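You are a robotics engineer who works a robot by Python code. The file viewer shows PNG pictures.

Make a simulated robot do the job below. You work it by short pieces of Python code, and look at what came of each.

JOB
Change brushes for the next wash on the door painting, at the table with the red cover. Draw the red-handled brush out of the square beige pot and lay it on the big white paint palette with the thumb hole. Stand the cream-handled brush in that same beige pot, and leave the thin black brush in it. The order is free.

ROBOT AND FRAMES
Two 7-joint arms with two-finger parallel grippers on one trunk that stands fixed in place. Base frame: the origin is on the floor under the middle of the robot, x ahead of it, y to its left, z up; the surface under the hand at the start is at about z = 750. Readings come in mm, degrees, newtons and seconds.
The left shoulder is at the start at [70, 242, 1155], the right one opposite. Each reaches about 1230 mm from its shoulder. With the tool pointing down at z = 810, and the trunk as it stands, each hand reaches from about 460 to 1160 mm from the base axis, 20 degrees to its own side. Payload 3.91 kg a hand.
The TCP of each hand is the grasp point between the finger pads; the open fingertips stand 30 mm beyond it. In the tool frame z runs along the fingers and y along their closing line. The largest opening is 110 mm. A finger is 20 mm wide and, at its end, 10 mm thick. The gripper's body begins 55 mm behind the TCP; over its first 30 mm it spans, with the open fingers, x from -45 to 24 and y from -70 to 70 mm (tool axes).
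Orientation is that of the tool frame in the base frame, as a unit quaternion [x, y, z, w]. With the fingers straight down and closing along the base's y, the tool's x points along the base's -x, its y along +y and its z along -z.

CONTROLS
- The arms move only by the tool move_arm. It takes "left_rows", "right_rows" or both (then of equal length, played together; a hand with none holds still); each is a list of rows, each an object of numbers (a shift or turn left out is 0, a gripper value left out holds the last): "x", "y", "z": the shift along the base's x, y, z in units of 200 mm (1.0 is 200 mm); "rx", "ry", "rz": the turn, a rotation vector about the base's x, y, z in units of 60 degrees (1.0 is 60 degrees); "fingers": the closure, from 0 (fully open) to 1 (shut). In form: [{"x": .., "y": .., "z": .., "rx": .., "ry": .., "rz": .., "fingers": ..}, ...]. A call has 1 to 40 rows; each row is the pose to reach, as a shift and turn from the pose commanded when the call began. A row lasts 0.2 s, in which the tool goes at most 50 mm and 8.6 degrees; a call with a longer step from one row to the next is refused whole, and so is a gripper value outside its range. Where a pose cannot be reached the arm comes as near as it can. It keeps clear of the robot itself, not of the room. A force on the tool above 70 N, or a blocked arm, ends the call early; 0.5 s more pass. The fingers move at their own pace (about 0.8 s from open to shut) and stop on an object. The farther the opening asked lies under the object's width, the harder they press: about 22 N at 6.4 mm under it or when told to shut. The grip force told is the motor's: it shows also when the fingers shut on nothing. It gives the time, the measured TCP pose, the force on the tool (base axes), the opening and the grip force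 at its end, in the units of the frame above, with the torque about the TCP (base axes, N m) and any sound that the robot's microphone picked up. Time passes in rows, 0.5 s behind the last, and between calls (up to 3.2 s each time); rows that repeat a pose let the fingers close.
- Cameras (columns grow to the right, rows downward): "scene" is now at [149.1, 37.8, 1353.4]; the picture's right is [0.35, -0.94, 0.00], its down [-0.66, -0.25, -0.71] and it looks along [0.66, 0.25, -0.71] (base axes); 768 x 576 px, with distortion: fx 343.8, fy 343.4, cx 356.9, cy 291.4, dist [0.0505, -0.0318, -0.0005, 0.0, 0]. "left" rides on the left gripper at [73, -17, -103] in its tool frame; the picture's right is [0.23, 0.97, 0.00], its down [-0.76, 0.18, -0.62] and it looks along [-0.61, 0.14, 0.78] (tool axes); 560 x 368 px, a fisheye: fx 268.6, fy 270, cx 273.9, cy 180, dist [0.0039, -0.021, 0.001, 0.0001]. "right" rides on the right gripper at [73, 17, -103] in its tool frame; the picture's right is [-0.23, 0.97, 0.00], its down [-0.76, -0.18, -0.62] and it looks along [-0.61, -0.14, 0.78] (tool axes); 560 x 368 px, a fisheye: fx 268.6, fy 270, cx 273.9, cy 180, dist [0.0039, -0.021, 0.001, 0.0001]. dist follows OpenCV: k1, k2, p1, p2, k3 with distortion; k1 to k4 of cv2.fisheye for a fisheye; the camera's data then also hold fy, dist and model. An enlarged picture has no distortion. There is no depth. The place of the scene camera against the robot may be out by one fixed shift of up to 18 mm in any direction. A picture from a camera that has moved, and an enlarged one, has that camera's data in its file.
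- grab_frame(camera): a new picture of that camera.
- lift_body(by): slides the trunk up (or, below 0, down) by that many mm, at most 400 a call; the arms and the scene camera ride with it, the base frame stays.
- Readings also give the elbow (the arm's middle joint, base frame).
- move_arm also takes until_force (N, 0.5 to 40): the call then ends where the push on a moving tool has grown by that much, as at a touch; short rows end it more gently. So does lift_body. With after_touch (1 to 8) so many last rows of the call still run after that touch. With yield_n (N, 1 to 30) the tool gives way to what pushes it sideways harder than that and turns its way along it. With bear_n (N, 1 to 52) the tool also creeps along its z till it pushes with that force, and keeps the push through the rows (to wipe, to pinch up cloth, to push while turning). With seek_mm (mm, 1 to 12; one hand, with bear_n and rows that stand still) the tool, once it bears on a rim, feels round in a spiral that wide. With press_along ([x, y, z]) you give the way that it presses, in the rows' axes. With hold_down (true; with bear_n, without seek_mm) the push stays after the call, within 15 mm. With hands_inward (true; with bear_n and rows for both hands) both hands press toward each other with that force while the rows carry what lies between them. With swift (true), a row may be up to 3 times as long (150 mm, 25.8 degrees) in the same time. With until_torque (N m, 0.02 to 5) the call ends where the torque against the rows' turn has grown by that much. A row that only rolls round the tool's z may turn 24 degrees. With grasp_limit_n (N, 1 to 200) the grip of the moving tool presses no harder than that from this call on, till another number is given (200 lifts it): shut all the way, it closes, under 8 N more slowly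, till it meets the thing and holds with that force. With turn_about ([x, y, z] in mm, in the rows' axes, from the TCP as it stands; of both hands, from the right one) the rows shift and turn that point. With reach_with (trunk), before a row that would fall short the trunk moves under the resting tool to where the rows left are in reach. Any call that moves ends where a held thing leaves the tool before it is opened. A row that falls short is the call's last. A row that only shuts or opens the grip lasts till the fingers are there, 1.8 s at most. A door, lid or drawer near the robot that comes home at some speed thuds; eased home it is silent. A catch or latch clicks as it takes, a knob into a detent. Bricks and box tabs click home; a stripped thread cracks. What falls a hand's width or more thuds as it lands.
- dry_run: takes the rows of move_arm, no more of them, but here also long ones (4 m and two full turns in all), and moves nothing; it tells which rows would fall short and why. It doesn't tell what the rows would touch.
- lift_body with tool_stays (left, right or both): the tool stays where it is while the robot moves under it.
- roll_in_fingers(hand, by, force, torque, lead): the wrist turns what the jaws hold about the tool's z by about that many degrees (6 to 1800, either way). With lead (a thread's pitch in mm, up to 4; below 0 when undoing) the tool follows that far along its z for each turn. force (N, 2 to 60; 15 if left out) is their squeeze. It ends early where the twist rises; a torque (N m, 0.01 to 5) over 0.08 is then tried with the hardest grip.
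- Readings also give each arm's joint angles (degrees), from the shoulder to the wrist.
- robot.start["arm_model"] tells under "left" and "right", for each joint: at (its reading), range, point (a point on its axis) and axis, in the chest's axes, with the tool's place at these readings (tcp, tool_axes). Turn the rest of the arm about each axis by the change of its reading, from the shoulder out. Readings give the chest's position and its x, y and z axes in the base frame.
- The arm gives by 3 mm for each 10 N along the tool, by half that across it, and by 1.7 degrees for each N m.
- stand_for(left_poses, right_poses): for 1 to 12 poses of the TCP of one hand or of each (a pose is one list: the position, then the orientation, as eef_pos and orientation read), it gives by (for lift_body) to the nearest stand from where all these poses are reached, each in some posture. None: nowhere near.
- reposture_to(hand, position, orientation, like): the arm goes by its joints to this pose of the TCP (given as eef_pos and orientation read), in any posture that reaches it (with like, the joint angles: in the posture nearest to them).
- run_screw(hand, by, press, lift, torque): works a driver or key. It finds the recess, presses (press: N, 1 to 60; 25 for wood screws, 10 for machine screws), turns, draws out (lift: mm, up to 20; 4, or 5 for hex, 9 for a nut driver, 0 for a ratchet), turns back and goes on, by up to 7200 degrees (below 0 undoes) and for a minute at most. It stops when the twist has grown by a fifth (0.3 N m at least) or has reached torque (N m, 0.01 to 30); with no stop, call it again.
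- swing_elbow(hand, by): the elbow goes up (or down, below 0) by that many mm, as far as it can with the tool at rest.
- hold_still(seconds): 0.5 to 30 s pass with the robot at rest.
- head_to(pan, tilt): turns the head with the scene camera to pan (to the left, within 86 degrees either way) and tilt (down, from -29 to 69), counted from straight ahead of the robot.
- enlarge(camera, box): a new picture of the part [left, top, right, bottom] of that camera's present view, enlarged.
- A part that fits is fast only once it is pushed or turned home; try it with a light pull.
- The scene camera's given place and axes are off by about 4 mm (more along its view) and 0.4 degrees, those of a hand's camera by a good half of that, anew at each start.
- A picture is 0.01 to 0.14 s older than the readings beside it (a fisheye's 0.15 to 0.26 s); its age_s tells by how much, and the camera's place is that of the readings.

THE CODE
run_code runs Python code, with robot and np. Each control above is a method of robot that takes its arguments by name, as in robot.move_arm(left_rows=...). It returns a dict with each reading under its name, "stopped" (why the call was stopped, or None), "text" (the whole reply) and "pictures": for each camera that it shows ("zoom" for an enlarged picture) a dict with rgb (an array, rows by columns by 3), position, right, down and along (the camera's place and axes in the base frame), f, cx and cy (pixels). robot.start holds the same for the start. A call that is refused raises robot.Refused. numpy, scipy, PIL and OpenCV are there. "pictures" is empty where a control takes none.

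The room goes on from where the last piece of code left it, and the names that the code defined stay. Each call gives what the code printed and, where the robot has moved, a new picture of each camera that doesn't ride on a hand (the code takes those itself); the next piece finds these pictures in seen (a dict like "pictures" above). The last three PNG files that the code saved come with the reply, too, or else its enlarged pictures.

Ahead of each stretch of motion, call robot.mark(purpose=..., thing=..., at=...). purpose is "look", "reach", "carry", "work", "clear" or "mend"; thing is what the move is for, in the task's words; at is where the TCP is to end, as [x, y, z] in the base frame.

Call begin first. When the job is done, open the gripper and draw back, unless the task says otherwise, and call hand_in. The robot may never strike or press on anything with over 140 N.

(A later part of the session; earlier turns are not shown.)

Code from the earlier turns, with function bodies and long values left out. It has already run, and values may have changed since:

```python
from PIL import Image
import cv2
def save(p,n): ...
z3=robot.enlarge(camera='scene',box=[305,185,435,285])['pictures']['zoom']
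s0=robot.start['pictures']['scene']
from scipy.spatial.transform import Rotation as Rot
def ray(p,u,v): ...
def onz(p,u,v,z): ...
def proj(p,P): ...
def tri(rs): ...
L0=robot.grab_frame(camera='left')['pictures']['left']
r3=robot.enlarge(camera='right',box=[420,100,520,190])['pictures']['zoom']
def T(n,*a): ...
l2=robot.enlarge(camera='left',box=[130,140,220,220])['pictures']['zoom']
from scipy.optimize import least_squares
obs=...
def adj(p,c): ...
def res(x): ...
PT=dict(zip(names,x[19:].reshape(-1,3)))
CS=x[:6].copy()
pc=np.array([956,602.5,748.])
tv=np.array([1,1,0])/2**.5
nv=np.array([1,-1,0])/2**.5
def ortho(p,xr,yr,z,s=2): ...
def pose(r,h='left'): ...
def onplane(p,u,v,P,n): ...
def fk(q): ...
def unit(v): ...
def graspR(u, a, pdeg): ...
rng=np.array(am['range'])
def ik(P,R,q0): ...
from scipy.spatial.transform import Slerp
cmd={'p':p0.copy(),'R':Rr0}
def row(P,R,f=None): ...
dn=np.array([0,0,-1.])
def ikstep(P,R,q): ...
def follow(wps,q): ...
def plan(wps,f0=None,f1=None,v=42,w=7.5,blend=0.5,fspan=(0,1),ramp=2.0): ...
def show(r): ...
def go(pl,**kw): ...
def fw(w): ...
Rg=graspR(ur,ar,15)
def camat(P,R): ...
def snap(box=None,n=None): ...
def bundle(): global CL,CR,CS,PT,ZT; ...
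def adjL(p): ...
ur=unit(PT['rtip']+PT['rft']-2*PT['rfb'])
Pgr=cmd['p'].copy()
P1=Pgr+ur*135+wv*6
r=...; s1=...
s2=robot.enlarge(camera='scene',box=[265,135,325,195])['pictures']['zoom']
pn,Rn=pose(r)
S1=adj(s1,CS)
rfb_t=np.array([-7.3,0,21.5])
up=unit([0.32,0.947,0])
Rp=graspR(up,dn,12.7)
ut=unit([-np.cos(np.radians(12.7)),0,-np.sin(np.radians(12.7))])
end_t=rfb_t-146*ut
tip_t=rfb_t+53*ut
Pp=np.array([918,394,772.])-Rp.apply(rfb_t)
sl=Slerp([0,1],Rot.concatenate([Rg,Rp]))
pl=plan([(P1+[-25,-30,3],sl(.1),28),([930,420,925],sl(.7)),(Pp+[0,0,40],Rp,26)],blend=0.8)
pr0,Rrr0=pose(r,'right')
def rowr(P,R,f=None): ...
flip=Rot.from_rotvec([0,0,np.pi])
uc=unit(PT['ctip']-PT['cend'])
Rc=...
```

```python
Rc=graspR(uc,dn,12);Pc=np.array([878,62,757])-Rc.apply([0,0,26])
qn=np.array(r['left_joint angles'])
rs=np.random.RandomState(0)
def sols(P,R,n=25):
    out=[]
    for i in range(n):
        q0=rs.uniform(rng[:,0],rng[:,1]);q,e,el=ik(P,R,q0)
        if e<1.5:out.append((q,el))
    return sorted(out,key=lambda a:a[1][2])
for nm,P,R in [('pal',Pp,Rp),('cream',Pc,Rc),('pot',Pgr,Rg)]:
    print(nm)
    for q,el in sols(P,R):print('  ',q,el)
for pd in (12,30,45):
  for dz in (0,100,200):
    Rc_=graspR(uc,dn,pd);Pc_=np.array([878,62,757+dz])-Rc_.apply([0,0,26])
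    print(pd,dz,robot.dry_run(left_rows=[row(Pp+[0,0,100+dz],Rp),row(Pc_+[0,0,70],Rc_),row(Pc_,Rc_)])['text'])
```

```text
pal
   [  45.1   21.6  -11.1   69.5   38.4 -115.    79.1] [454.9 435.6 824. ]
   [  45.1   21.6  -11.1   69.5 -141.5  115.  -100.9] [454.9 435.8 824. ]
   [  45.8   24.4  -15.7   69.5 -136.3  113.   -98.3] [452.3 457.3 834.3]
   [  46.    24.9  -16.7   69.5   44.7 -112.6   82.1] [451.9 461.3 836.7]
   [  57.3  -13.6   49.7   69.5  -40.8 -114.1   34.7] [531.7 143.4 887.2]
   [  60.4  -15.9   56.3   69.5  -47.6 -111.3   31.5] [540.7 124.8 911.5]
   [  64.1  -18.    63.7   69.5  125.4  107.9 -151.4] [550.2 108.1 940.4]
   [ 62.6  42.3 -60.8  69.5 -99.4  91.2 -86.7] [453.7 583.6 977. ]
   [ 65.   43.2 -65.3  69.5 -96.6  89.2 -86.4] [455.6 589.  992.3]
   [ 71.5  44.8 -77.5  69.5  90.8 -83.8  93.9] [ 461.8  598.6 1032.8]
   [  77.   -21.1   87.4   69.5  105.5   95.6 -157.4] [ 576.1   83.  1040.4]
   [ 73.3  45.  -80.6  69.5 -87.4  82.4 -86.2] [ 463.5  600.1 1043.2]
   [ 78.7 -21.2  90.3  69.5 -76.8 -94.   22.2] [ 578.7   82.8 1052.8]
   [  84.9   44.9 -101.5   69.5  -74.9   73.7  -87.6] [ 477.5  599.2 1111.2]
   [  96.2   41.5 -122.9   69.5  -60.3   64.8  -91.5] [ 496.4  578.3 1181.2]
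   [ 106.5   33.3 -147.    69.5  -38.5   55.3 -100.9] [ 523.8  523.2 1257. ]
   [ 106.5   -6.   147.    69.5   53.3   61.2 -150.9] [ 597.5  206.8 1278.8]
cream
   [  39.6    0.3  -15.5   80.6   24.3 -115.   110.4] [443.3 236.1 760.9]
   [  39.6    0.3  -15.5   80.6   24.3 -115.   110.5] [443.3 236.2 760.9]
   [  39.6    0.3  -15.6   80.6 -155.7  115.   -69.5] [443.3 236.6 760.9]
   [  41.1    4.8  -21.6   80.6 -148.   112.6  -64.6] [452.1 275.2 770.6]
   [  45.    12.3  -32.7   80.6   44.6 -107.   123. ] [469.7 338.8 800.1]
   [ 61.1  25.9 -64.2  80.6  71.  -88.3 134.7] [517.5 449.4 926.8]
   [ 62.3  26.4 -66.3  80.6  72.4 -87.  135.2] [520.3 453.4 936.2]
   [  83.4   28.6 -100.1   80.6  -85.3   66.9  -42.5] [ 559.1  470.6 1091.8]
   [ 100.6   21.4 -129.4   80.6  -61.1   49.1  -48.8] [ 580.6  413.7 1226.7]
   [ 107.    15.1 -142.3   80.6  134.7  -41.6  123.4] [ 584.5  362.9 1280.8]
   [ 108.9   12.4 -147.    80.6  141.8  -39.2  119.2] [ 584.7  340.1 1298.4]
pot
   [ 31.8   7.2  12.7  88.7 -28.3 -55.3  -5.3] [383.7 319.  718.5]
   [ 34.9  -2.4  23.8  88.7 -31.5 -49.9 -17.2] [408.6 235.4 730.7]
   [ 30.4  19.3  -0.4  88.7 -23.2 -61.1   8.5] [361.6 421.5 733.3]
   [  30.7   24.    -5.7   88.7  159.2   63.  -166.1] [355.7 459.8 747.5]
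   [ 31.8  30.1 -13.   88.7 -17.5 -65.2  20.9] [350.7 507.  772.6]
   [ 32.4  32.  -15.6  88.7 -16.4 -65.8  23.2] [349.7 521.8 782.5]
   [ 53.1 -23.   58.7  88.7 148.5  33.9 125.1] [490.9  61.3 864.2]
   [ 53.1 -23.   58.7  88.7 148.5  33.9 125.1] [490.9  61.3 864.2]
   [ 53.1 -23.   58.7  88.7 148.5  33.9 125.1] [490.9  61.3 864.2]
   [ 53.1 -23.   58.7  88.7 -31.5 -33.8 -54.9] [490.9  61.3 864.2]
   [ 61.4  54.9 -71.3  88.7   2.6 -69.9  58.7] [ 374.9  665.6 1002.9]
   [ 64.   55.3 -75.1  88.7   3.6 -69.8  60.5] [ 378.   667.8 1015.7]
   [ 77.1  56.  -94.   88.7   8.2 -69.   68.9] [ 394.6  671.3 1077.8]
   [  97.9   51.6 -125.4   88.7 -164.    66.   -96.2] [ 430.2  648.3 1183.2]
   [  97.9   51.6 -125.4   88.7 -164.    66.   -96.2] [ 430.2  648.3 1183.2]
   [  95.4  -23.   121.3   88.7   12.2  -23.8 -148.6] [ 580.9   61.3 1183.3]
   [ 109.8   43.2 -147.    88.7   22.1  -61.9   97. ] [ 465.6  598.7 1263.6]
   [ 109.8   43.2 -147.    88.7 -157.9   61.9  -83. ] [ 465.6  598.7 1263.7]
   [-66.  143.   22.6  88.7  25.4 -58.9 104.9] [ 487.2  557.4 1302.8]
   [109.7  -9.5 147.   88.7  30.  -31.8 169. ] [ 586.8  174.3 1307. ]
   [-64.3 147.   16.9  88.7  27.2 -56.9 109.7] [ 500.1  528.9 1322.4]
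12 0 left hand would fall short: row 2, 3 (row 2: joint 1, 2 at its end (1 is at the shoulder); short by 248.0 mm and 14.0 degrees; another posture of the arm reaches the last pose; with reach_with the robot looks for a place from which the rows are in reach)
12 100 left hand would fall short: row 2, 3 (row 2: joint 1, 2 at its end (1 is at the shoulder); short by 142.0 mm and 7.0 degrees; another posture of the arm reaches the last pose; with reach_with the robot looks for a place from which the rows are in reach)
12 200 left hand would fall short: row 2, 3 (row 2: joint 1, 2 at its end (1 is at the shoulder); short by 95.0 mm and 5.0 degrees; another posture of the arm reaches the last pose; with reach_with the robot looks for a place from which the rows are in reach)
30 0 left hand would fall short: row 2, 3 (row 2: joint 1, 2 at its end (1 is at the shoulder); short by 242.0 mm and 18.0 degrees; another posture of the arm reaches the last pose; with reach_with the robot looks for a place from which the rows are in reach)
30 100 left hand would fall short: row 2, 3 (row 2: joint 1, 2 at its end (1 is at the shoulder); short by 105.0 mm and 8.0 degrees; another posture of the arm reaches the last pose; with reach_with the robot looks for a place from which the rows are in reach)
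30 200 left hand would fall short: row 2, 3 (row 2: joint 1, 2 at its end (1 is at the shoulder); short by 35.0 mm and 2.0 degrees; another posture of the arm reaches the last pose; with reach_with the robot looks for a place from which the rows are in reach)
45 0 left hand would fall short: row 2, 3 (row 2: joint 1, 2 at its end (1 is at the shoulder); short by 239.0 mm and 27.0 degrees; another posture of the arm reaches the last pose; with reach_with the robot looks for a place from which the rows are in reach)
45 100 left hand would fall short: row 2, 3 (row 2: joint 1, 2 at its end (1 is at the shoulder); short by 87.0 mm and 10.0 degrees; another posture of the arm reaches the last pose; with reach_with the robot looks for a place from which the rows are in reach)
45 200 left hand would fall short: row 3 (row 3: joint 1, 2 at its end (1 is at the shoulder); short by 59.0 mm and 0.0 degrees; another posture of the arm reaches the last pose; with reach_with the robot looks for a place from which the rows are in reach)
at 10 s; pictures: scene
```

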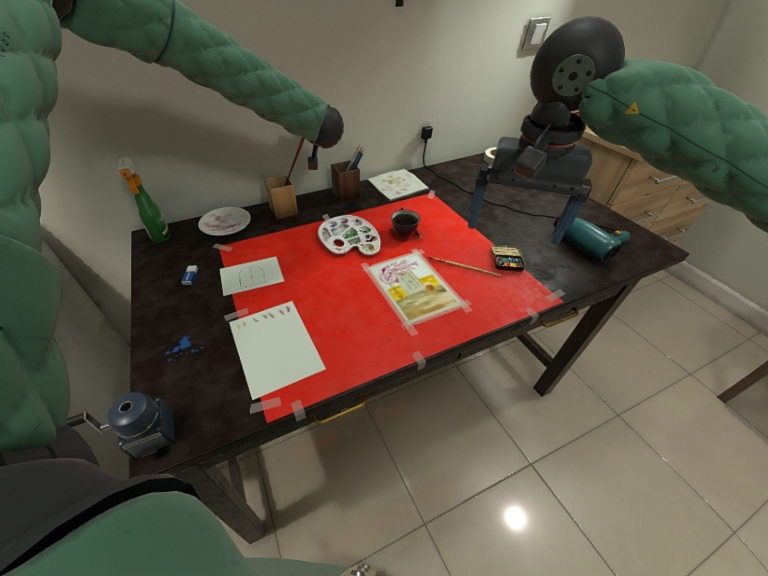

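```python
S0=adj(s0,CS)
B=np.stack([nv,tv,[0,0,1]],1)
for uv in [(132,232),(133,475),(688,255)]:P=onz(S0,*uv,751);print('table corner',P,(P-pc)@B)
print('bottle',onz(S0,162,240,751))
# sill edge lines (along t): intersect view planes
for pic,uvs in [(S0,[(18,208),(0,262)]),(S0,[(8,193),(0,215)]),(adjL(L0),[(492,10),(512,168)]),(adjL(L0),[(502,15),(524,168)])]:
    for uv in uvs:
        o,d=ray(pic,*uv);print(uv,(o-pc)@B,(d@B*100).round(1),[((onz(pic,*uv,z)-pc)@B).round() for z in (850,950)])
tail=[(Pp,Rp),(Pp+[0,0,80],Rp),(Pc+[0,0,80],Rc),(Pc,Rc)]
for Pv in [(780,500,1000),(720,500,1000),(680,520,1000),(640,520,1000),(600,520,1000),(680,450,950),(640,450,950),(600,450,950),(560,500,950)]:
  for s in (0.2,0.6):
    pl=plan([(Pv,sl(s)),(Pp+[0,0,40],Rp)],blend=0.8)
    print(Pv,s,len(pl),robot.dry_run(left_rows=[row(*a) for a in pl]+[row(*a) for a in tail])['text'][:120])
```

```text
table corner [693.3 958.8 751. ] [-437.7   66.2    3. ]
table corner [184.3 443.3 751. ] [-433.1 -658.2    3. ]
table corner [1148.4 -534.2  751. ] [ 939.8 -667.7    3. ]
bottle [693.9 850.8 751. ]
(18, 208) [-183.8 -974.1  607.5] [-37.1  84.5 -38.5] [array([-671.,  136.,  102.]), array([-575.,  -83.,  202.])]
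(0, 262) [-183.8 -974.1  607.5] [-43.1  77.9 -45.6] [array([-661., -110.,  102.]), array([-567., -281.,  202.])]
(8, 193) [-183.8 -974.1  607.5] [-37.4  85.6 -35.6] [array([-714.,  242.,  102.]), array([-609.,    1.,  202.])]
(0, 215) [-183.8 -974.1  607.5] [-40.   83.2 -38.6] [array([-708.,  116.,  102.]), array([-604.,  -99.,  202.])]
(492, 10) [-320.  -408.6  497.3] [-62.8  27.3 -72.9] [array([-661., -261.,  102.]), array([-574., -298.,  202.])]
(512, 168) [-320.  -408.6  497.3] [-46.6  71.6 -51.9] [array([-675.,  137.,  102.]), array([-585.,   -1.,  202.])]
(502, 15) [-320.  -408.6  497.3] [-64.9  29.  -70.3] [array([-685., -245.,  102.]), array([-593., -287.,  202.])]
(524, 168) [-320.  -408.6  497.3] [-50.3  71.2 -49. ] [array([-726.,  166.,  102.]), array([-623.,   21.,  202.])]
(780, 500, 1000) 0.2 18 left hand would fall short: row 17, 18, 19, 20, 21, 22 (row 17: joint 1, 2 at its end (1 is at the shoulder); short by 8
(780, 500, 1000) 0.6 16 left hand would fall short: row 16, 17, 18, 19, 20 (row 16: joint 1, 2 at its end (1 is at the shoulder); short by 18.0 
(720, 500, 1000) 0.2 20 left hand would fall short: row 19, 20, 21, 22, 23, 24 (row 19: joint 1, 2 at its end (1 is at the shoulder); short by 6
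(720, 500, 1000) 0.6 17 left hand would fall short: row 17, 18, 19, 20, 21 (row 17: joint 1, 2 at its end (1 is at the shoulder); short by 17.0 
(680, 520, 1000) 0.2 21 left hand would fall short: row 20, 21, 22, 23, 24, 25 (row 20: joint 1, 2 at its end (1 is at the shoulder); short by 5
(680, 520, 1000) 0.6 18 left hand would fall short: row 18, 19, 20, 21, 22 (row 18: joint 1, 2 at its end (1 is at the shoulder); short by 17.0 
(640, 520, 1000) 0.2 22 left hand would fall short: row 21, 22, 23, 24, 25, 26 (row 21: joint 1, 2 at its end (1 is at the shoulder); short by 3
(640, 520, 1000) 0.6 19 left hand would fall short: row 19, 20, 21, 22, 23 (row 19: joint 1, 2 at its end (1 is at the shoulder); short by 17.0 
(600, 520, 1000) 0.2 23 left hand would fall short: row 23, 24, 25, 26, 27 (row 23: joint 1, 2 at its end (1 is at the shoulder); short by 16.0 
(600, 520, 1000) 0.6 21 left hand would fall short: row 21, 22, 23, 24, 25 (row 21: joint 1, 2 at its end (1 is at the shoulder); short by 17.0 
(680, 450, 950) 0.2 21 left hand would fall short: row 20, 21, 22, 23, 24, 25 (row 20: joint 1, 2 at its end (1 is at the shoulder); short by 6
(680, 450, 950) 0.6 17 left hand would fall short: row 17, 18, 19, 20, 21 (row 17: joint 1, 2 at its end (1 is at the shoulder); short by 17.0 
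(640, 450, 950) 0.2 22 left hand would fall short: row 21, 22, 23, 24, 25, 26 (row 21: joint 1, 2 at its end (1 is at the shoulder); short by 5
(640, 450, 950) 0.6 18 left hand would fall short: row 18, 19, 20, 21, 22 (row 18: joint 1, 2 at its end (1 is at the shoulder); short by 17.0 
(600, 450, 950) 0.2 23 left hand would fall short: row 22, 23, 24, 25, 26, 27 (row 22: joint 1, 2 at its end (1 is at the shoulder); short by 4
(600, 450, 950) 0.6 20 left hand would fall short: row 20, 21, 22, 23, 24 (row 20: joint 1, 2 at its end (1 is at the shoulder); short by 17.0 
(560, 500, 950) 0.2 24 left hand would fall short: row 24, 25, 26, 27, 28 (row 24: joint 1, 2 at its end (1 is at the shoulder); short by 16.0 
(560, 500, 950) 0.6 22 left hand would fall short: row 22, 23, 24, 25, 26 (row 22: joint 1, 2 at its end (1 is at the shoulder); short by 17.0
at 10 s; pictures: scene
```

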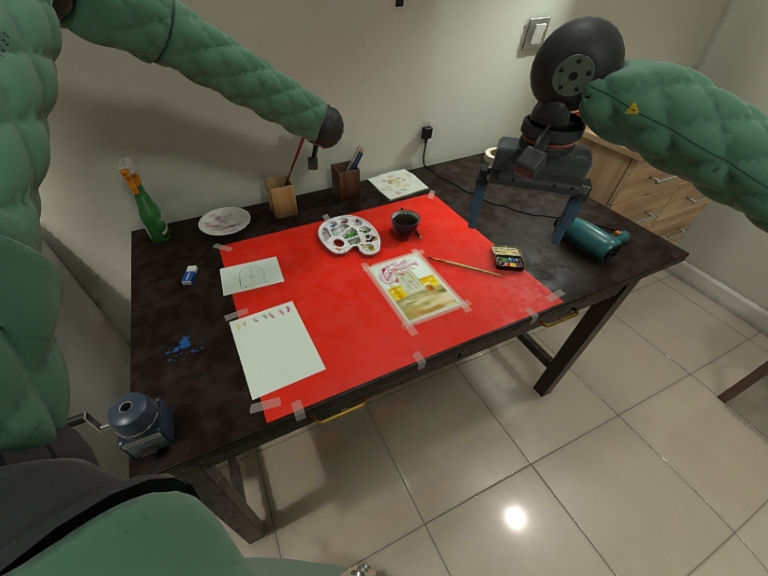

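```python
PB=Pp+[0,0,90]
qB,e,el=ik(PB,Rp,np.array([85,45,-100,70,105,-75,92.]));print(qB,e,el)
def jpath(qs,n=10):
    return [qs[i]+(qs[i+1]-qs[i])*s for i in range(len(qs)-1) for s in np.linspace(0,1,n+1)[(1 if i else 0):]]
def cost(qA):
    F=[fk(q) for q in jpath([qn,qA,qB],6)];o=[]
    for a,b in zip(F[:-1],F[1:]):
        o+=list(b[0]-a[0])+list(Rot.from_matrix(b[1]@a[1].T).as_rotvec()*150)
    o+=[3*max(0,f[0][1]-540) for f in F]+[3*max(0,890-f[0][2]) for f in F]
    return np.r_[o,(qA-(qn+qB)/2)*.3]
qA=least_squares(cost,np.array([5,90,-10,115,60,-60,80.]),bounds=(rng[:,0],rng[:,1])).x;print(qA)
for q in jpath([qn,qA,qB],8):
    P,Rm_,el=fk(q);print(q[:2],P,'end',P+Rm_@end_t,'cam',P+Rm_@[73,-17,-103],'el',el,round((el-pc)@nv))
```

```text
[ 89.7  46.5 -99.3  72.3 105.6 -79.6  94.7] 0.0005332633739250373 [ 469.6  610.6 1147.1]
[ -9.   91.1  31.7 138.7  78.5 -70.2  92.6]
[-59.6 142.1] [ 988.4  503.5 1014.8] end [956.7 564.4 886.6] cam [880.9 444.8 979.6] el [ 465.   560.8 1349.1] -318
[-53.3 135.7] [ 938.   534.1 1049.7] end [903.  572.7 914. ] cam [ 836.2  462.1 1023.5] el [ 410.8  607.4 1368.7] -389
[-46.9 129.4] [ 885.1  549.9 1077.7] end [849.3 564.6 937.6] cam [ 788.2  468.4 1062.9] el [ 353.8  649.5 1375.7] -459
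[-40.6 123. ] [ 831.5  551.5 1100.2] end [796.7 542.1 959.3] cam [ 738.1  464.9 1098.2] el [ 297.   686.6 1369.8] -525
[-34.3 116.6] [ 778.4  540.3 1118.7] end [745.  507.7 981. ] cam [ 686.4  453.  1130.2] el [ 243.1  718.3 1351.3] -586
[-28.  110.2] [ 725.9  518.1 1134.7] end [ 693.4  464.2 1003.7] cam [ 632.9  434.6 1159.1] el [ 195.   744.1 1321.2] -638
[-21.6 103.9] [ 673.8  487.  1149.4] end [ 640.4  414.8 1027.7] cam [ 577.5  411.5 1184.9] el [ 154.9  763.7 1281.1] -680
[-15.3  97.5] [ 621.1  449.3 1163. ] end [ 584.7  362.5 1052.2] cam [ 520.   385.4 1207. ] el [ 124.9  776.9 1233.2] -711
[-9.  91.1] [ 567.   407.3 1175.2] end [ 525.   310.4 1075.3] cam [ 460.2  358.  1224.3] el [ 106.6  783.6 1179.7] -729
[ 3.4 85.6] [ 606.6  465.6 1129.7] end [ 566.8  347.8 1054.3] cam [ 514.2  414.4 1200.9] el [ 108.3  783.2 1124.8] -727
[15.7 80. ] [ 648.   495.5 1069.5] end [ 609.1  364.3 1020.4] cam [ 570.5  451.3 1160.4] el [ 132.1  775.7 1073.6] -705
[28.  74.4] [ 693.3  494.5 1004.9] end [653.1 357.1 979.8] cam [ 631.1  461.7 1111.1] el [ 175.4  761.2 1033.6] -664
[40.4 68.8] [740.7 468.4 945.8] end [697.5 329.7 939. ] cam [ 694.2  445.7 1062.2] el [ 233.3  740.2 1011.3] -608
[52.7 63.2] [787.  429.6 899.2] end [740.4 291.9 902.6] cam [ 756.1  411.5 1021.5] el [ 299.2  713.4 1010.8] -543
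[65.1 57.7] [830.7 394.3 869.7] end [781.4 257.7 874. ] cam [813.8 372.6 994. ] el [ 365.4  682.1 1034.1] -474
[77.4 52.1] [873.4 378.1 862. ] end [823.6 241.7 857.4] cam [867.1 344.5 984.7] el [ 424.5  647.4 1080.5] -408
[89.7 46.5] [917.2 391.7 884.6] end [871.3 255.7 862. ] cam [ 917.8  340.3 1001.1] el [ 469.6  610.6 1147.1] -350
at 10 s; pictures: none, as the robot has not moved
```

```python
from scipy.optimize import minimize
def ev(qA,mode):
    F=[fk(q) for q in jpath([qn,qA] if mode==0 else [qn,qA,qB],6)]
    Ls=sum(np.linalg.norm(b[0]-a[0]) for a,b in zip(F[:-1],F[1:]))
    An=sum(Rot.from_matrix(b[1]@a[1].T).magnitude() for a,b in zip(F[:-1],F[1:]))
    if mode==0:
        Ls+=np.linalg.norm(F[-1][0]-PB);An+=(Rot.from_matrix(F[-1][1])*Rp.inv()).magnitude()
    pen=sum(max(0,f[0][1]-600)**2+max(0,890-f[0][2])**2+max(0,1050-f[2][2])**2+max(0,-745-(f[2]-pc)@nv)**2 for f in F)*.02
    return Ls,An,pen
res_={}
for mode,b1_,b2_ in [(0,(25,60),(65,80)),(1,(-20,40),(80,100))]:
    bd=[b1_,b2_]+[(a+8,b-8) for a,b in rng[2:]]
    s=minimize(lambda q:np.dot(ev(q,mode),[1,100,1]),[np.mean(b1_),np.mean(b2_),-10,120,60,-60,90],bounds=bd,method='L-BFGS-B',options=dict(maxiter=40,eps=.01))
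    res_[mode]=s.x;print(mode,s.x,ev(s.x,mode))
    for q in jpath([qn,s.x] if mode==0 else [qn,s.x,qB],6):
        P,Rm_,el=fk(q);print(q[:2],P,'end',P+Rm_@end_t,'z',Rm_[:,2],'el',el,round((el-pc)@nv))
```

```text
0 [ 25.   80.   -3.1 136.   64.4 -53.2  80.3] (np.float64(1048.7657843693369), 2.9847901226116447, np.float64(80.28350782886001))
[-59.6 142.1] [ 988.4  503.5 1014.8] end [956.7 564.4 886.6] z [ 0.7  0.6 -0.3] el [ 465.   560.8 1349.1] -318
[-45.5 131.8] [ 909.7  598.3 1095.3] end [877.4 637.5 959.1] z [ 0.7  0.6 -0.4] el [ 359.5  636.5 1391.4] -446
[-31.4 121.4] [ 825.8  646.3 1133.4] end [797.9 657.  991.1] z [ 0.7  0.6 -0.5] el [ 252.9  698.6 1386. ] -565
[-17.3 111. ] [ 756.4  643.3 1142.8] end [ 736.   622.1 1000.5] z [ 0.7  0.4 -0.5] el [ 165.3  744.9 1337.4] -660
[ -3.2 100.7] [ 708.6  591.5 1145.9] end [ 694.6  539.4 1010.9] z [ 0.8  0.2 -0.6] el [ 113.3  773.7 1258.1] -717
[10.9 90.3] [ 673.6  500.  1162.9] end [ 660.2  422.4 1040.7] z [ 0.9 -0.  -0.5] el [ 106.2  784.1 1166.6] -729
[25. 80.] [ 631.9  383.4 1202.8] end [ 611.1  289.9 1093.4] z [ 0.9 -0.3 -0.4] el [ 144.9  775.5 1083.6] -696
1 [  6.8  94.9   8.4 132.7  71.6 -63.7  81.7] (np.float64(1013.2688497911599), 2.560339624729805, np.float64(32.19314190608786))
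[-59.6 142.1] [ 988.4  503.5 1014.8] end [956.7 564.4 886.6] z [ 0.7  0.6 -0.3] el [ 465.   560.8 1349.1] -318
[-48.5 134.2] [ 921.2  568.5 1077.7] end [885.3 609.2 942.9] z [ 0.7  0.6 -0.4] el [ 384.3  619.2 1387.8] -416
[-37.5 126.4] [ 848.2  604.4 1115.5] end [811.4 620.7 975.8] z [ 0.6  0.6 -0.5] el [ 300.   670.2 1397.9] -512
[-26.4 118.5] [ 779.   609.5 1133.3] end [743.4 599.2 992.7] z [ 0.6  0.5 -0.6] el [ 221.6  712.7 1380.2] -597
[-15.3 110.6] [ 718.8  584.6 1139.9] end [ 684.5  548.2 1003.5] z [ 0.7  0.4 -0.7] el [ 158.   745.9 1338.3] -666
[ -4.3 102.8] [ 667.4  533.2 1144.9] end [ 631.8  474.3 1016.8] z [ 0.7  0.2 -0.7] el [ 116.3  769.  1278.9] -711
[ 6.8 94.9] [ 619.8  461.5 1155.1] end [ 578.8  386.5 1037.5] z [ 0.7 -0.  -0.7] el [ 101.1  781.7 1210.4] -731
[20.6 86.8] [ 660.7  522.5 1081.2] end [618.5 414.  994.1] z [ 0.6 -0.1 -0.8] el [ 117.7  782.9 1134. ] -720
[34.5 78.8] [708.3 530.8 996.6] end [663.9 403.1 943. ] z [ 0.5 -0.2 -0.9] el [ 167.   770.4 1072.7] -677
[48.3 70.7] [761.3 496.8 923. ] end [713.6 362.  897.1] z [ 0.3 -0.3 -0.9] el [ 240.1  745.  1038.7] -607
[62.1 62.6] [814.4 444.8 874.4] end [763.8 308.9 864.3] z [ 0.1 -0.4 -0.9] el [ 324.3  708.4 1039.4] -522
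[75.9 54.6] [865.5 402.7 858.6] end [814.5 266.8 849.6] z [ 0.  -0.3 -0.9] el [ 405.3  662.8 1076.7] -432
[89.7 46.5] [917.2 391.7 884.6] end [871.3 255.7 862. ] z [-0.1 -0.2 -1. ] el [ 469.6  610.6 1147.1] -350
at 10 s; pictures: none, as the robot has not moved
```

```python
qA=np.array([12,83,11,136,70,-60,85.])
PA,MA,_=fk(qA);RA=Rot.from_matrix(MA);Ps=fk(qn)[0]
dev=max(np.linalg.norm(np.cross(fk(q)[0]-Ps,unit(PA-Ps))) for q in jpath([qn,qA],12));print(PA,dev)
for q in jpath([qn,qA],8):
    P,Rm_,el=fk(q);print(P,'end',P+Rm_@end_t,'el',el,round((el-pc)@nv))
if dev<185:
    robot.mark(purpose='carry',thing='red-handled brush',at=Pp.round().tolist())
    try:
        r=robot.reposture_to(hand='left',position=PA.tolist(),orientation=RA.as_quat().tolist(),like=qA.tolist())
        show(r);cmd['p'],cmd['R']=PA,RA
        pl=plan([(Pp+[-30,0,110],Rp),(Pp+[0,0,40],Rp,26)],blend=0.8)
        print(len(pl),robot.dry_run(left_rows=[row(*a) for a in pl]+[row(*a) for a in tail])['text'])
        E0=snap(None,'l.png')
    except robot.Refused as e:print('refused',e)
```

```text
[ 611.7  413.9 1193.7] 161.77491902133534
[ 988.4  503.5 1014.8] end [956.7 564.4 886.6] el [ 465.   560.8 1349.1] -318
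[ 934.1  563.8 1069.2] end [900.8 606.1 934.1] el [ 395.3  615.5 1378.7] -406
[ 875.2  602.7 1105.8] end [843.4 623.4 965.5] el [ 322.3  663.7 1387. ] -491
[ 818.   619.1 1127.5] end [789.8 616.1 984.9] el [ 252.2  704.7 1374. ] -570
[ 766.6  613.2 1139.2] end [743.2 585.9 998.3] el [ 191.   737.7 1341.7] -637
[ 722.7  586.5 1146.9] end [ 703.3  535.9 1012. ] el [ 143.9  762.2 1293.4] -687
[ 684.9  541.7 1156.3] end [ 667.1  470.3 1031. ] el [ 114.8  777.8 1233.9] -719
[ 649.7  482.6 1171.4] end [ 629.6  394.4 1057.6] el [ 106.1  784.  1169. ] -729
[ 611.7  413.9 1193.7] end [ 585.3  314.2 1091.2] el [ 118.6  780.9 1104.8] -718
stopped None t 16.9
  left_eef_pos [610.9, 413.7, 1194.0]
  left_orientation [-0.251, 0.831, -0.27, 0.417]
  left_ft_force [0.2, 0.8, 0.1]
  left_torque [0.02, -0.02, -0.03]
  left_grip_width 7.2
  left_finger_force 21.8
  left_joint angles [34.7, 95.8, -17.0, 136.8, 71.3, -48.0, 90.5]
  left_elbow [73.0, 781.7, 1213.8]
  chest position [8.5, 2.5, 1155.5]
15 every row is in reach
at 17 s; pictures: scene, l.png
```

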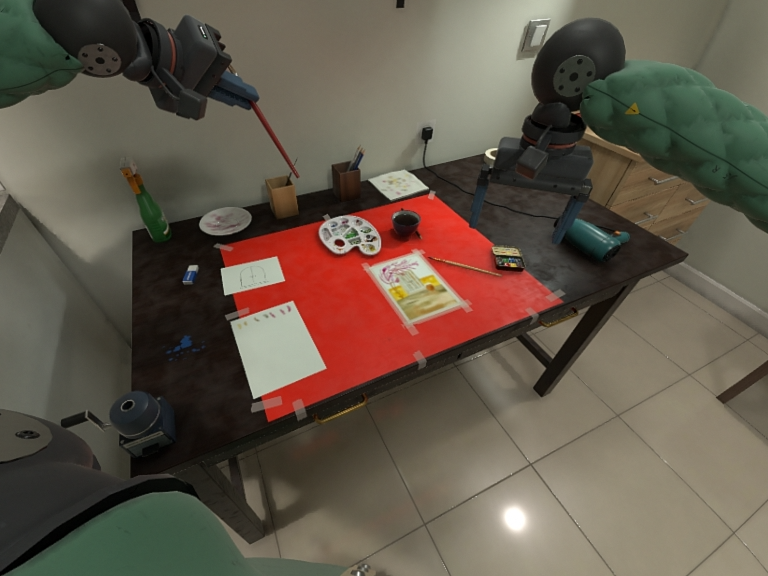

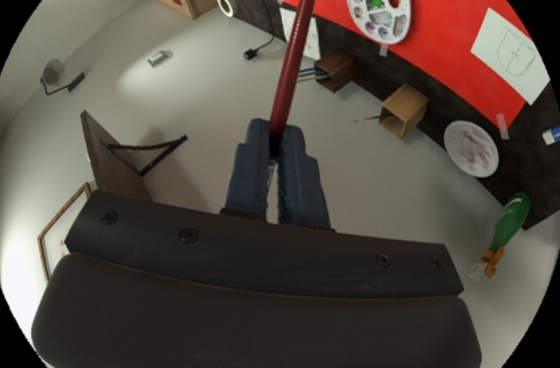

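```python
s3=robot.enlarge(camera='scene',box=[185,45,320,190])['pictures']['zoom']
pn,Rn=pose(r);S3=adj(s3,CS);im=s3['rgb'].copy()
for P in (end_t,rfb_t,tip_t,[9.3,3.6,30],[-9.3,3.6,30],[9.3,-3.6,30],[-9.3,-3.6,30]):
    uv=proj(S3,pn+Rn.apply(P))[0];print(P,uv);cv2.circle(im,tuple(int(round(k)) for k in uv),2,(0,255,0),-1)
Image.fromarray(im).save('z1.png')
e1=snap([340,70,440,150],'z2.png');e2=snap([335,0,425,65],'z3.png')
```

```text
[135.1   0.   53.6] [559.8 527.2]
[-7.3  0.  21.5] [359.3 195.2]
[-59.    0.    9.8] [284.4  71.2]
[9.3, 3.6, 30] [387.  244.8]
[-9.3, 3.6, 30] [369.  204.8]
[9.3, -3.6, 30] [398.  232.1]
[-9.3, -3.6, 30] [379.9 191.9]
at 17 s; pictures: z1.png, z2.png, z3.png
```

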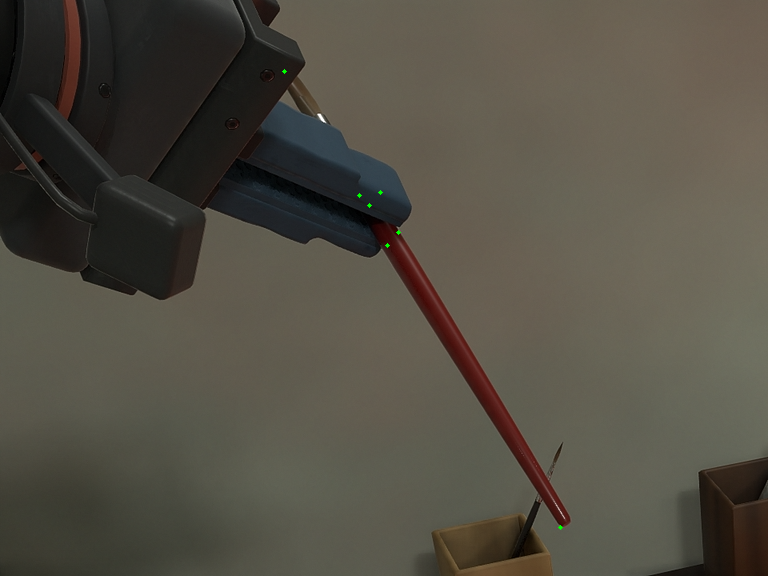

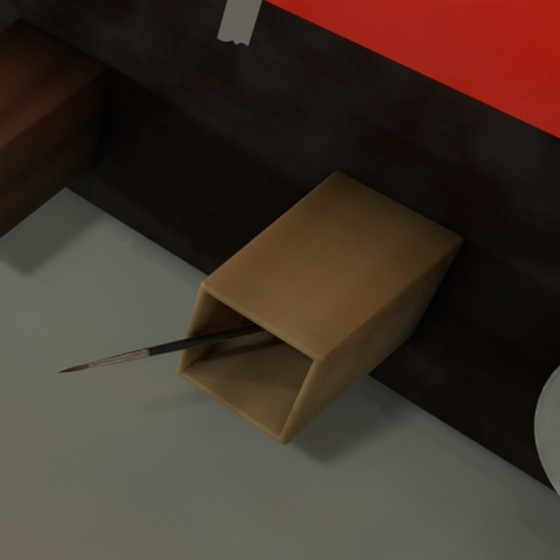

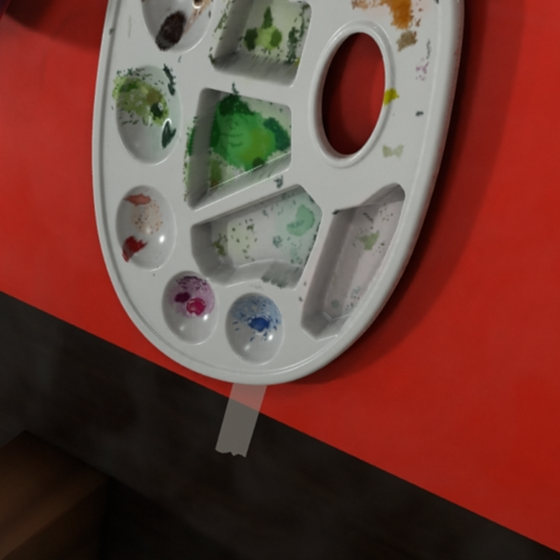

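```python
obs['pa'].append(('l',e1,(463,238)));obs['pb'].append(('l',e1,(337,171)))
obs['ta'].append(('l',e1,(321,359)));obs['tb'].append(('l',e1,(204,284)));obs['tc'].append(('l',e1,(178,373)));obs['td'].append(('l',e1,(284,443)))
obs['bfb'].append(('l',e1,(149,352)));obs['bft'].append(('l',e1,(89,366)))
obs['hole'].append(('l',e2,(353,94)))
obs['tp1'].append(('l',e1,(218,39)));obs['tp2'].append(('l',e1,(247,45)))
pl=plan([(Pp+[-30,0,110],Rp,36),(Pp+[0,0,35],Rp,24)],blend=0.9)
d=robot.dry_run(left_rows=[row(*a) for a in pl]+[row(*a) for a in tail])['text'];print(d)
if 'every row' in d:
    r=go(pl);F0=snap(None,'l.png')
    s4=robot.enlarge(camera='scene',box=[295,180,405,270])['pictures']['zoom'];save(s4,'z1.png')
    r4=robot.enlarge(camera='right',box=[420,100,520,190])['pictures']['zoom'];save(r4,'z2.png')
```

```text
every row is in reach
stopped None t 21.3
  left_eef_pos [917.3, 391.2, 830.2]
  left_orientation [-0.578, 0.809, -0.066, -0.091]
  left_ft_force [0.3, 0.3, 0.0]
  left_torque [0.0, -0.01, -0.01]
  left_grip_width 7.2
  left_finger_force 21.9
  left_joint angles [57.7, 40.4, -46.8, 73.1, 73.3, -99.9, 93.8]
  left_elbow [446.4, 571.4, 950.5]
  chest position [12.9, 2.0, 1153.4]
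  err [ 0.1 -0.5  0.6] [-0.2 -0.  -0.2]
at 21 s; pictures: scene, l.png, z1.png, z2.png
```

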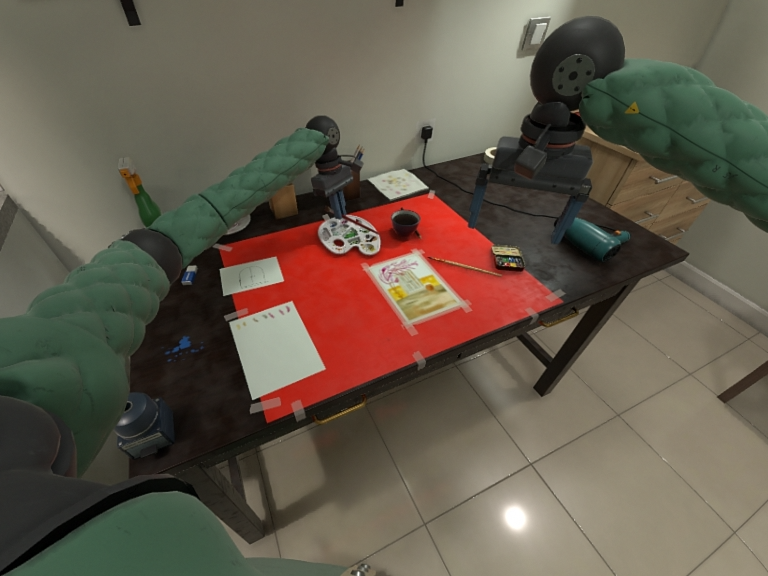

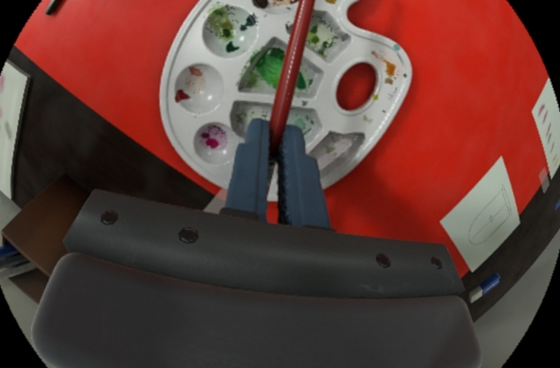

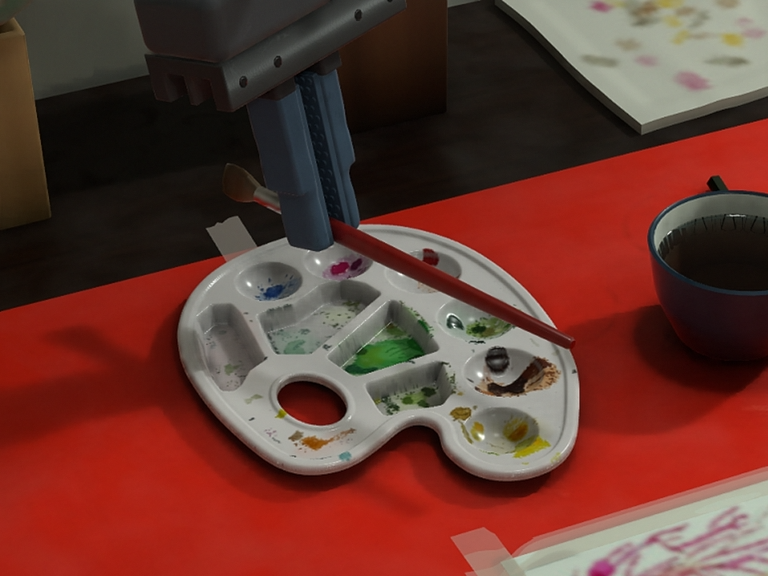

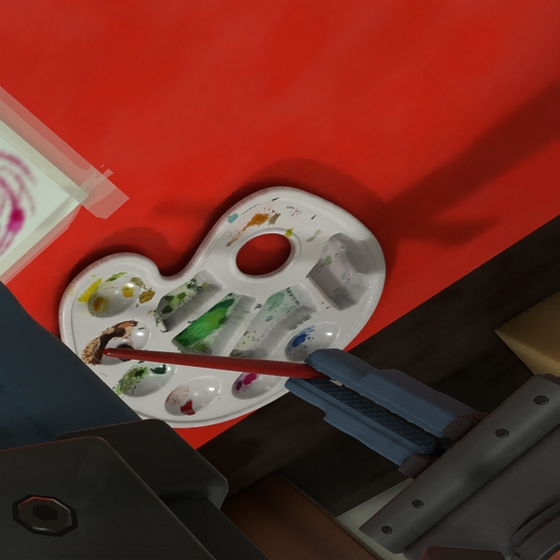

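```python
g1=snap([290,10,420,140],'z1.png');g2=snap([165,30,345,190],'z2.png');g3=snap([420,140,540,275],'z3.png')
```

```text
at 21 s; pictures: z1.png, z2.png, z3.png
```

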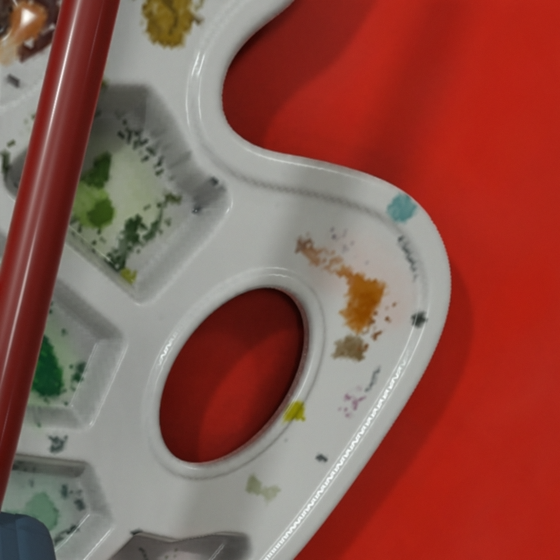

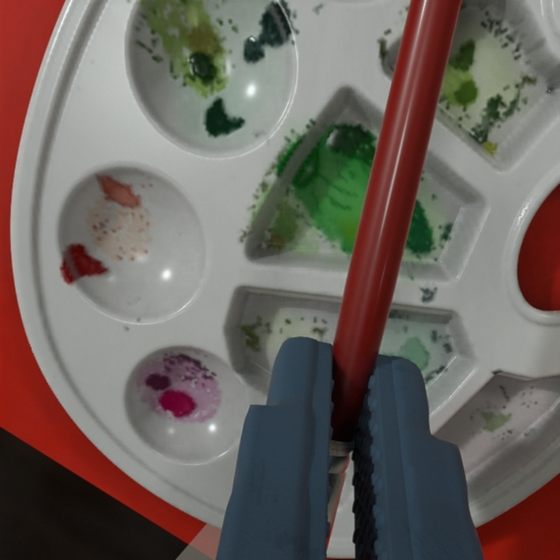

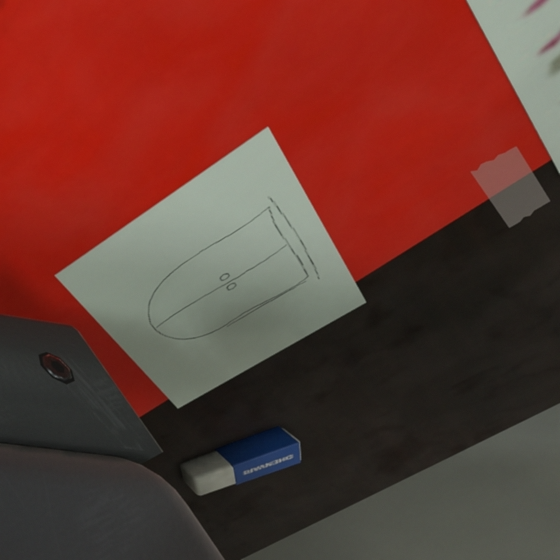

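```python
obs['yel']=[('l',g1,(295,411)),('l',e2,(390,96)),('l',l2,(264,203)),('r',r3,(288,232))]
obs['dot']=[('l',g1,(322,458)),('l',e2,(419,113)),('l',l2,(290,193))]
obs['spk']=[('l',g1,(58,443)),('l',e2,(279,182)),('l',l2,(272,297))]
obs['teal']=[('l',g1,(402,207)),('s',z3,(239,383)),('r',r3,(231,217))]
obs['w1'].append(('l',g3,(54,275)));obs['w2'].append(('l',g3,(268,127)));obs['w3'].append(('l',g3,(367,302)));obs['w4'].append(('l',g3,(178,409)))
bundle()
for n in PT:print(n,PT[n])
pn,Rn=pose(r)
im=ortho(adjL(e2),(800,1000),(240,470),PT['spk'][2],3)
def dot(im,P,xr=1000,yr=470,s=3,c=(255,0,0)):cv2.circle(im,(int((yr-P[1])*s),int((xr-P[0])*s)),3,c,-1)
for P in (end_t,rfb_t,tip_t):dot(im,pn+Rn.apply(P));print(pn+Rn.apply(P))
for sx in(-10,10):
    for sy in (-14,14):dot(im,pn+Rn.apply([sx,sy,30]),c=(0,0,255));print(pn+Rn.apply([sx,sy,30]))
Image.fromarray(im).save('z1.png')
```

```text
109.71312358351476 [-14.22, 4.02, 2.13, 0.17, 0.14, 0.17, 0.81, 0.04, 1.08, 0.0, -0.39, 0.1, -0.07, -0.71, 2.83, 0.13, -0.16, 0.03, 751.08, 9.35, 29.08]
pa [906.8 602.4 751.1]
pb [957.2 552.2 751. ]
pd [955.7 653.  751.1]
ta [906.5 601.7 850.6]
tb [957.9 553.6 849.2]
td [956.8 652.4 849.5]
rtip [991.7 538.9 930.3]
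rft [984.7 546.9 911.3]
rfb [973.8 558.  883.9]
ctip [885.8 121.7 752.9]
cf [881.8  72.9 756. ]
cend [877.7 -72.7 752.7]
pen [958.1 153.6 753. ]
hole [851.6 367.5 760.8]
pink [960.8 397.1 754.8]
w1 [747.3 510.6 751.3]
w2 [668.1 441.5 751.3]
w3 [570.  553.  751.7]
w4 [649.6 622.5 752. ]
w5 [613.4 389.6 751.5]
w6 [504.8 490.6 751.6]
tc [1006.3  603.4  850.2]
tp1 [989.9 466.2 751.5]
tp2 [974.4 475.2 751.3]
bfb [986.3 574.8 873.8]
bft [998.8 563.5 900.4]
yel [838.6 376.  761.6]
dot [831.4 386.9 761.3]
spk [891.6 377.1 761.3]
teal [820.  338.6 761.8]
[870.8 255.3 808.1]
[918.1 393.4 807.6]
[935.3 443.5 807.4]
[931.6 389.5 798.7]
[905.1 398.6 798.7]
[925.3 371.1 803.2]
[898.8 380.2 803.2]
at 21 s; pictures: z1.png
```

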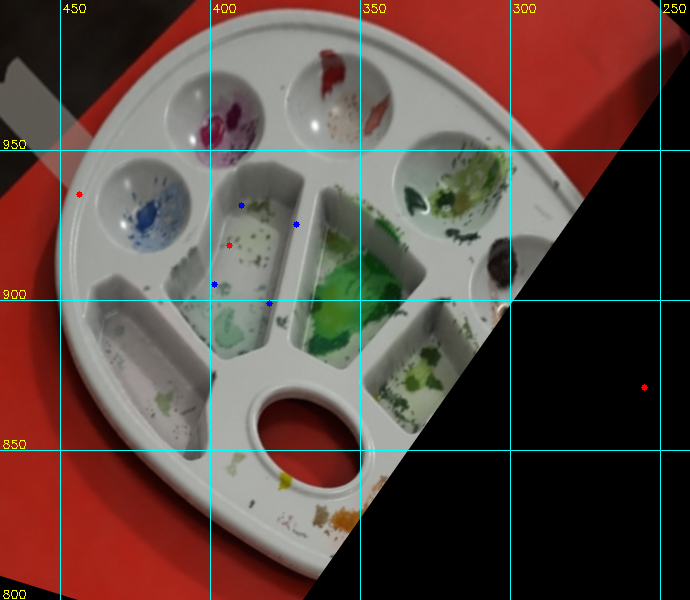

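```python
Pd=cmd['p']+[-3,0.5,-39.6]
robot.mark(purpose='carry',thing='red-handled brush',at=Pd.round().tolist())
r=go(plan([(Pd+[0,0,8],Rp,10),(Pd,Rp,4)],blend=0.4),until_force=3.5)
s4=robot.enlarge(camera='scene',box=[305,195,395,265])['pictures']['zoom'];save(s4,'z1.png')
g4=snap([165,10,385,200],'z2.png')
pn,Rn=pose(r);print(pn+Rn.apply(rfb_t),pn+Rn.apply(end_t))
```

```text
stopped None t 23.5
  left_eef_pos [913.2, 392.6, 790.9]
  left_orientation [-0.578, 0.809, -0.066, -0.091]
  left_ft_force [-0.2, 0.1, 0.4]
  left_torque [0.0, 0.01, 0.0]
  left_grip_width 7.2
  left_finger_force 22.1
  left_joint angles [55.4, 40.1, -47.0, 72.3, 72.1, -97.4, 92.8]
  left_elbow [437.9, 570.5, 931.1]
  chest position [12.8, 2.0, 1153.4]
  err [-1.   0.4  0.9] [-0.2 -0.  -0.2]
[914.  394.8 768.3] [866.7 256.7 768.8]
at 24 s; pictures: scene, z1.png, z2.png
```

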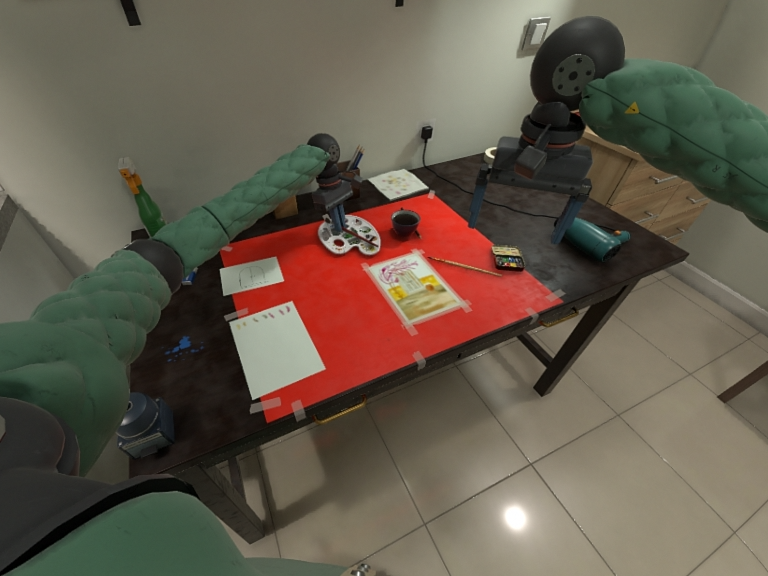

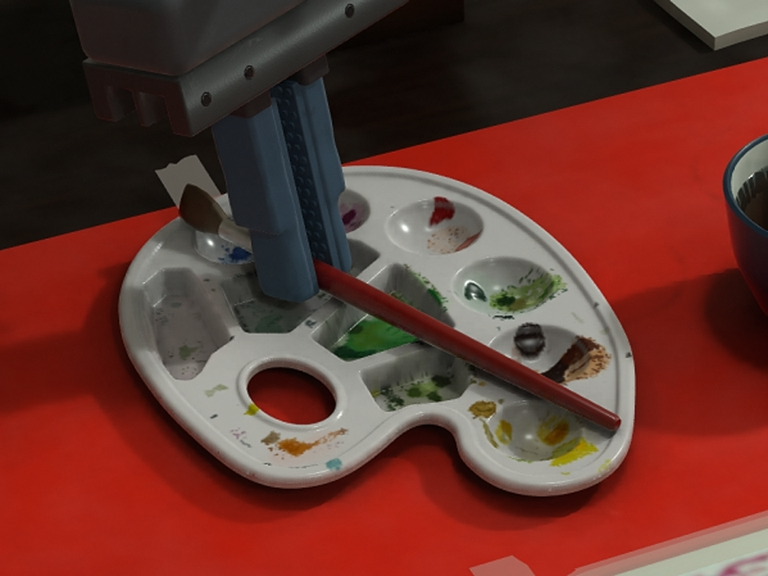

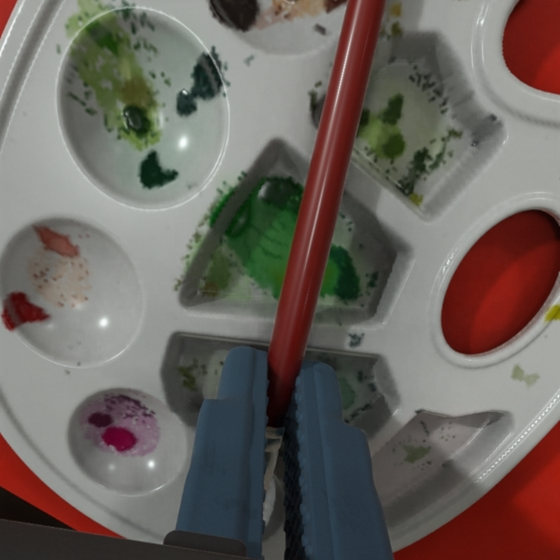

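```python
Pd2=cmd['p']+[0,0,-1.2]
robot.mark(purpose='clear',thing='red-handled brush',at=(Pd2+[0,0,45]).round().tolist())
f=fw(17)
r=go([(Pd2,Rp,1.0),(Pd2,Rp,f),(Pd2,Rp,f),(Pd2,Rp,f),(Pd2+[0,0,5],Rp,f),(Pd2+[0,0,18],Rp,f),(Pd2+[0,0,45],Rp,f)])
s4=robot.enlarge(camera='scene',box=[305,195,395,265])['pictures']['zoom'];save(s4,'z1.png')
G0=snap(None,'l.png')
```

```text
stopped None t 26.2
  left_eef_pos [915.2, 392.3, 833.6]
  left_orientation [-0.578, 0.808, -0.066, -0.092]
  left_ft_force [-0.2, 1.3, -0.6]
  left_torque [0.01, 0.02, 0.01]
  left_grip_width 17.3
  left_finger_force 0.0
  left_joint angles [57.7, 40.7, -46.9, 73.7, 73.6, -100.0, 94.3]
  left_elbow [445.3, 574.9, 950.4]
  chest position [12.9, 1.3, 1153.7]
  err [ 1.   0.1 -0.2] [-0.3  0.1 -0.2]
at 26 s; pictures: scene, z1.png, l.png
```

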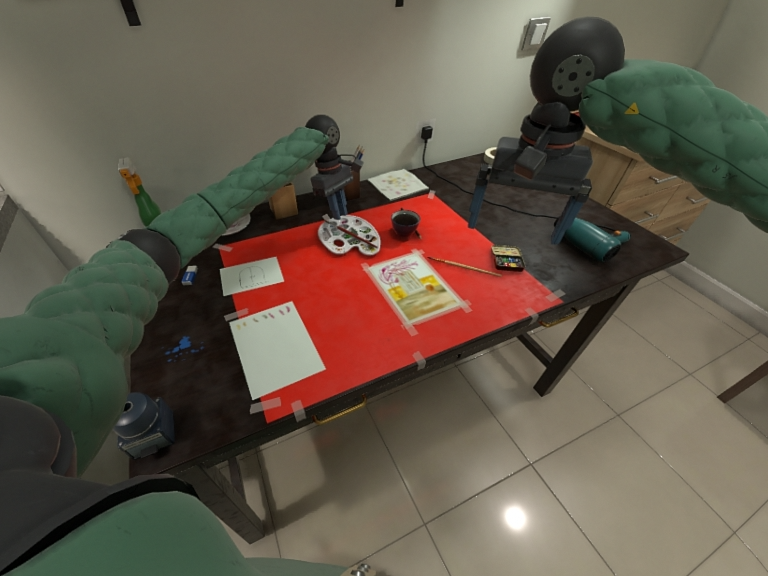

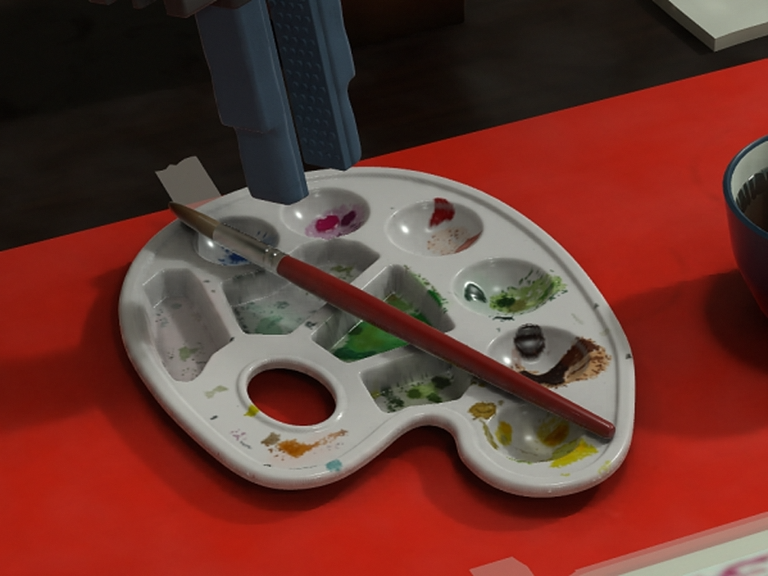

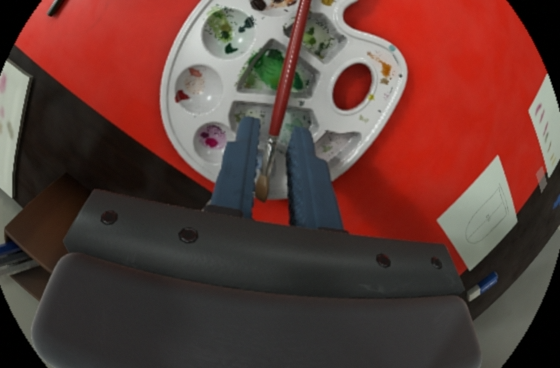

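```python
uc=PT['cf']-PT['cend'];uc[2]=0;uc=unit(uc)
Rc=graspR(uc,dn,8);Gc=PT['cf']-11*uc
Pc=np.array([Gc[0],Gc[1],ZT+2.4])-Rc.apply([0,0,30]);print(Pc)
s_=Slerp([0,1],Rot.concatenate([Rp,Rc]))
pl=plan([([905,335,875],s_(.2),34),([884,120,868],Rc,38),(Pc+[0,0,32],Rc,26)],fw(17),fw(36),blend=0.8)
s2_=Slerp([0,1],Rot.concatenate([Rc,Rg]))
tail=[(Pc,Rc),(Pc+[0,0,110],Rc)]+[((Pc+[0,0,110])*(1-k)+P1*k,s2_(k)) for k in np.linspace(1/14,1,14)]+[((P1+Pgr)/2,Rg),(Pgr,Rg)]
d=robot.dry_run(left_rows=[row(*a) for a in pl]+[row(*a) for a in tail])['text'];print(d)
if 'every row' in d:
    robot.mark(purpose='reach',thing='cream-handled brush',at=Pc.round().tolist())
    r=go(pl);H0=snap(None,'l.png');h1=snap([190,10,370,210],'z2.png')
    s5=robot.enlarge(camera='scene',box=[410,215,520,295])['pictures']['zoom'];save(s5,'z1.png')
```

```text
[881.6  66.1 783.2]
every row is in reach
stopped None t 29.8
  left_eef_pos [881.9, 65.7, 815.6]
  left_orientation [-0.695, 0.716, -0.049, -0.049]
  left_ft_force [0.0, 0.0, -0.5]
  left_torque [-0.01, -0.05, 0.01]
  left_grip_width 36.2
  left_finger_force 0.0
  left_joint angles [57.3, 22.4, -53.6, 83.2, 61.4, -99.6, 135.5]
  left_elbow [510.3, 419.7, 896.3]
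  chest position [12.6, -0.5, 1154.1]
  err [ 0.3 -0.4  0.4] [ 0.1 -0.1 -0.1]
at 30 s; pictures: scene, l.png, z2.png, z1.png
```

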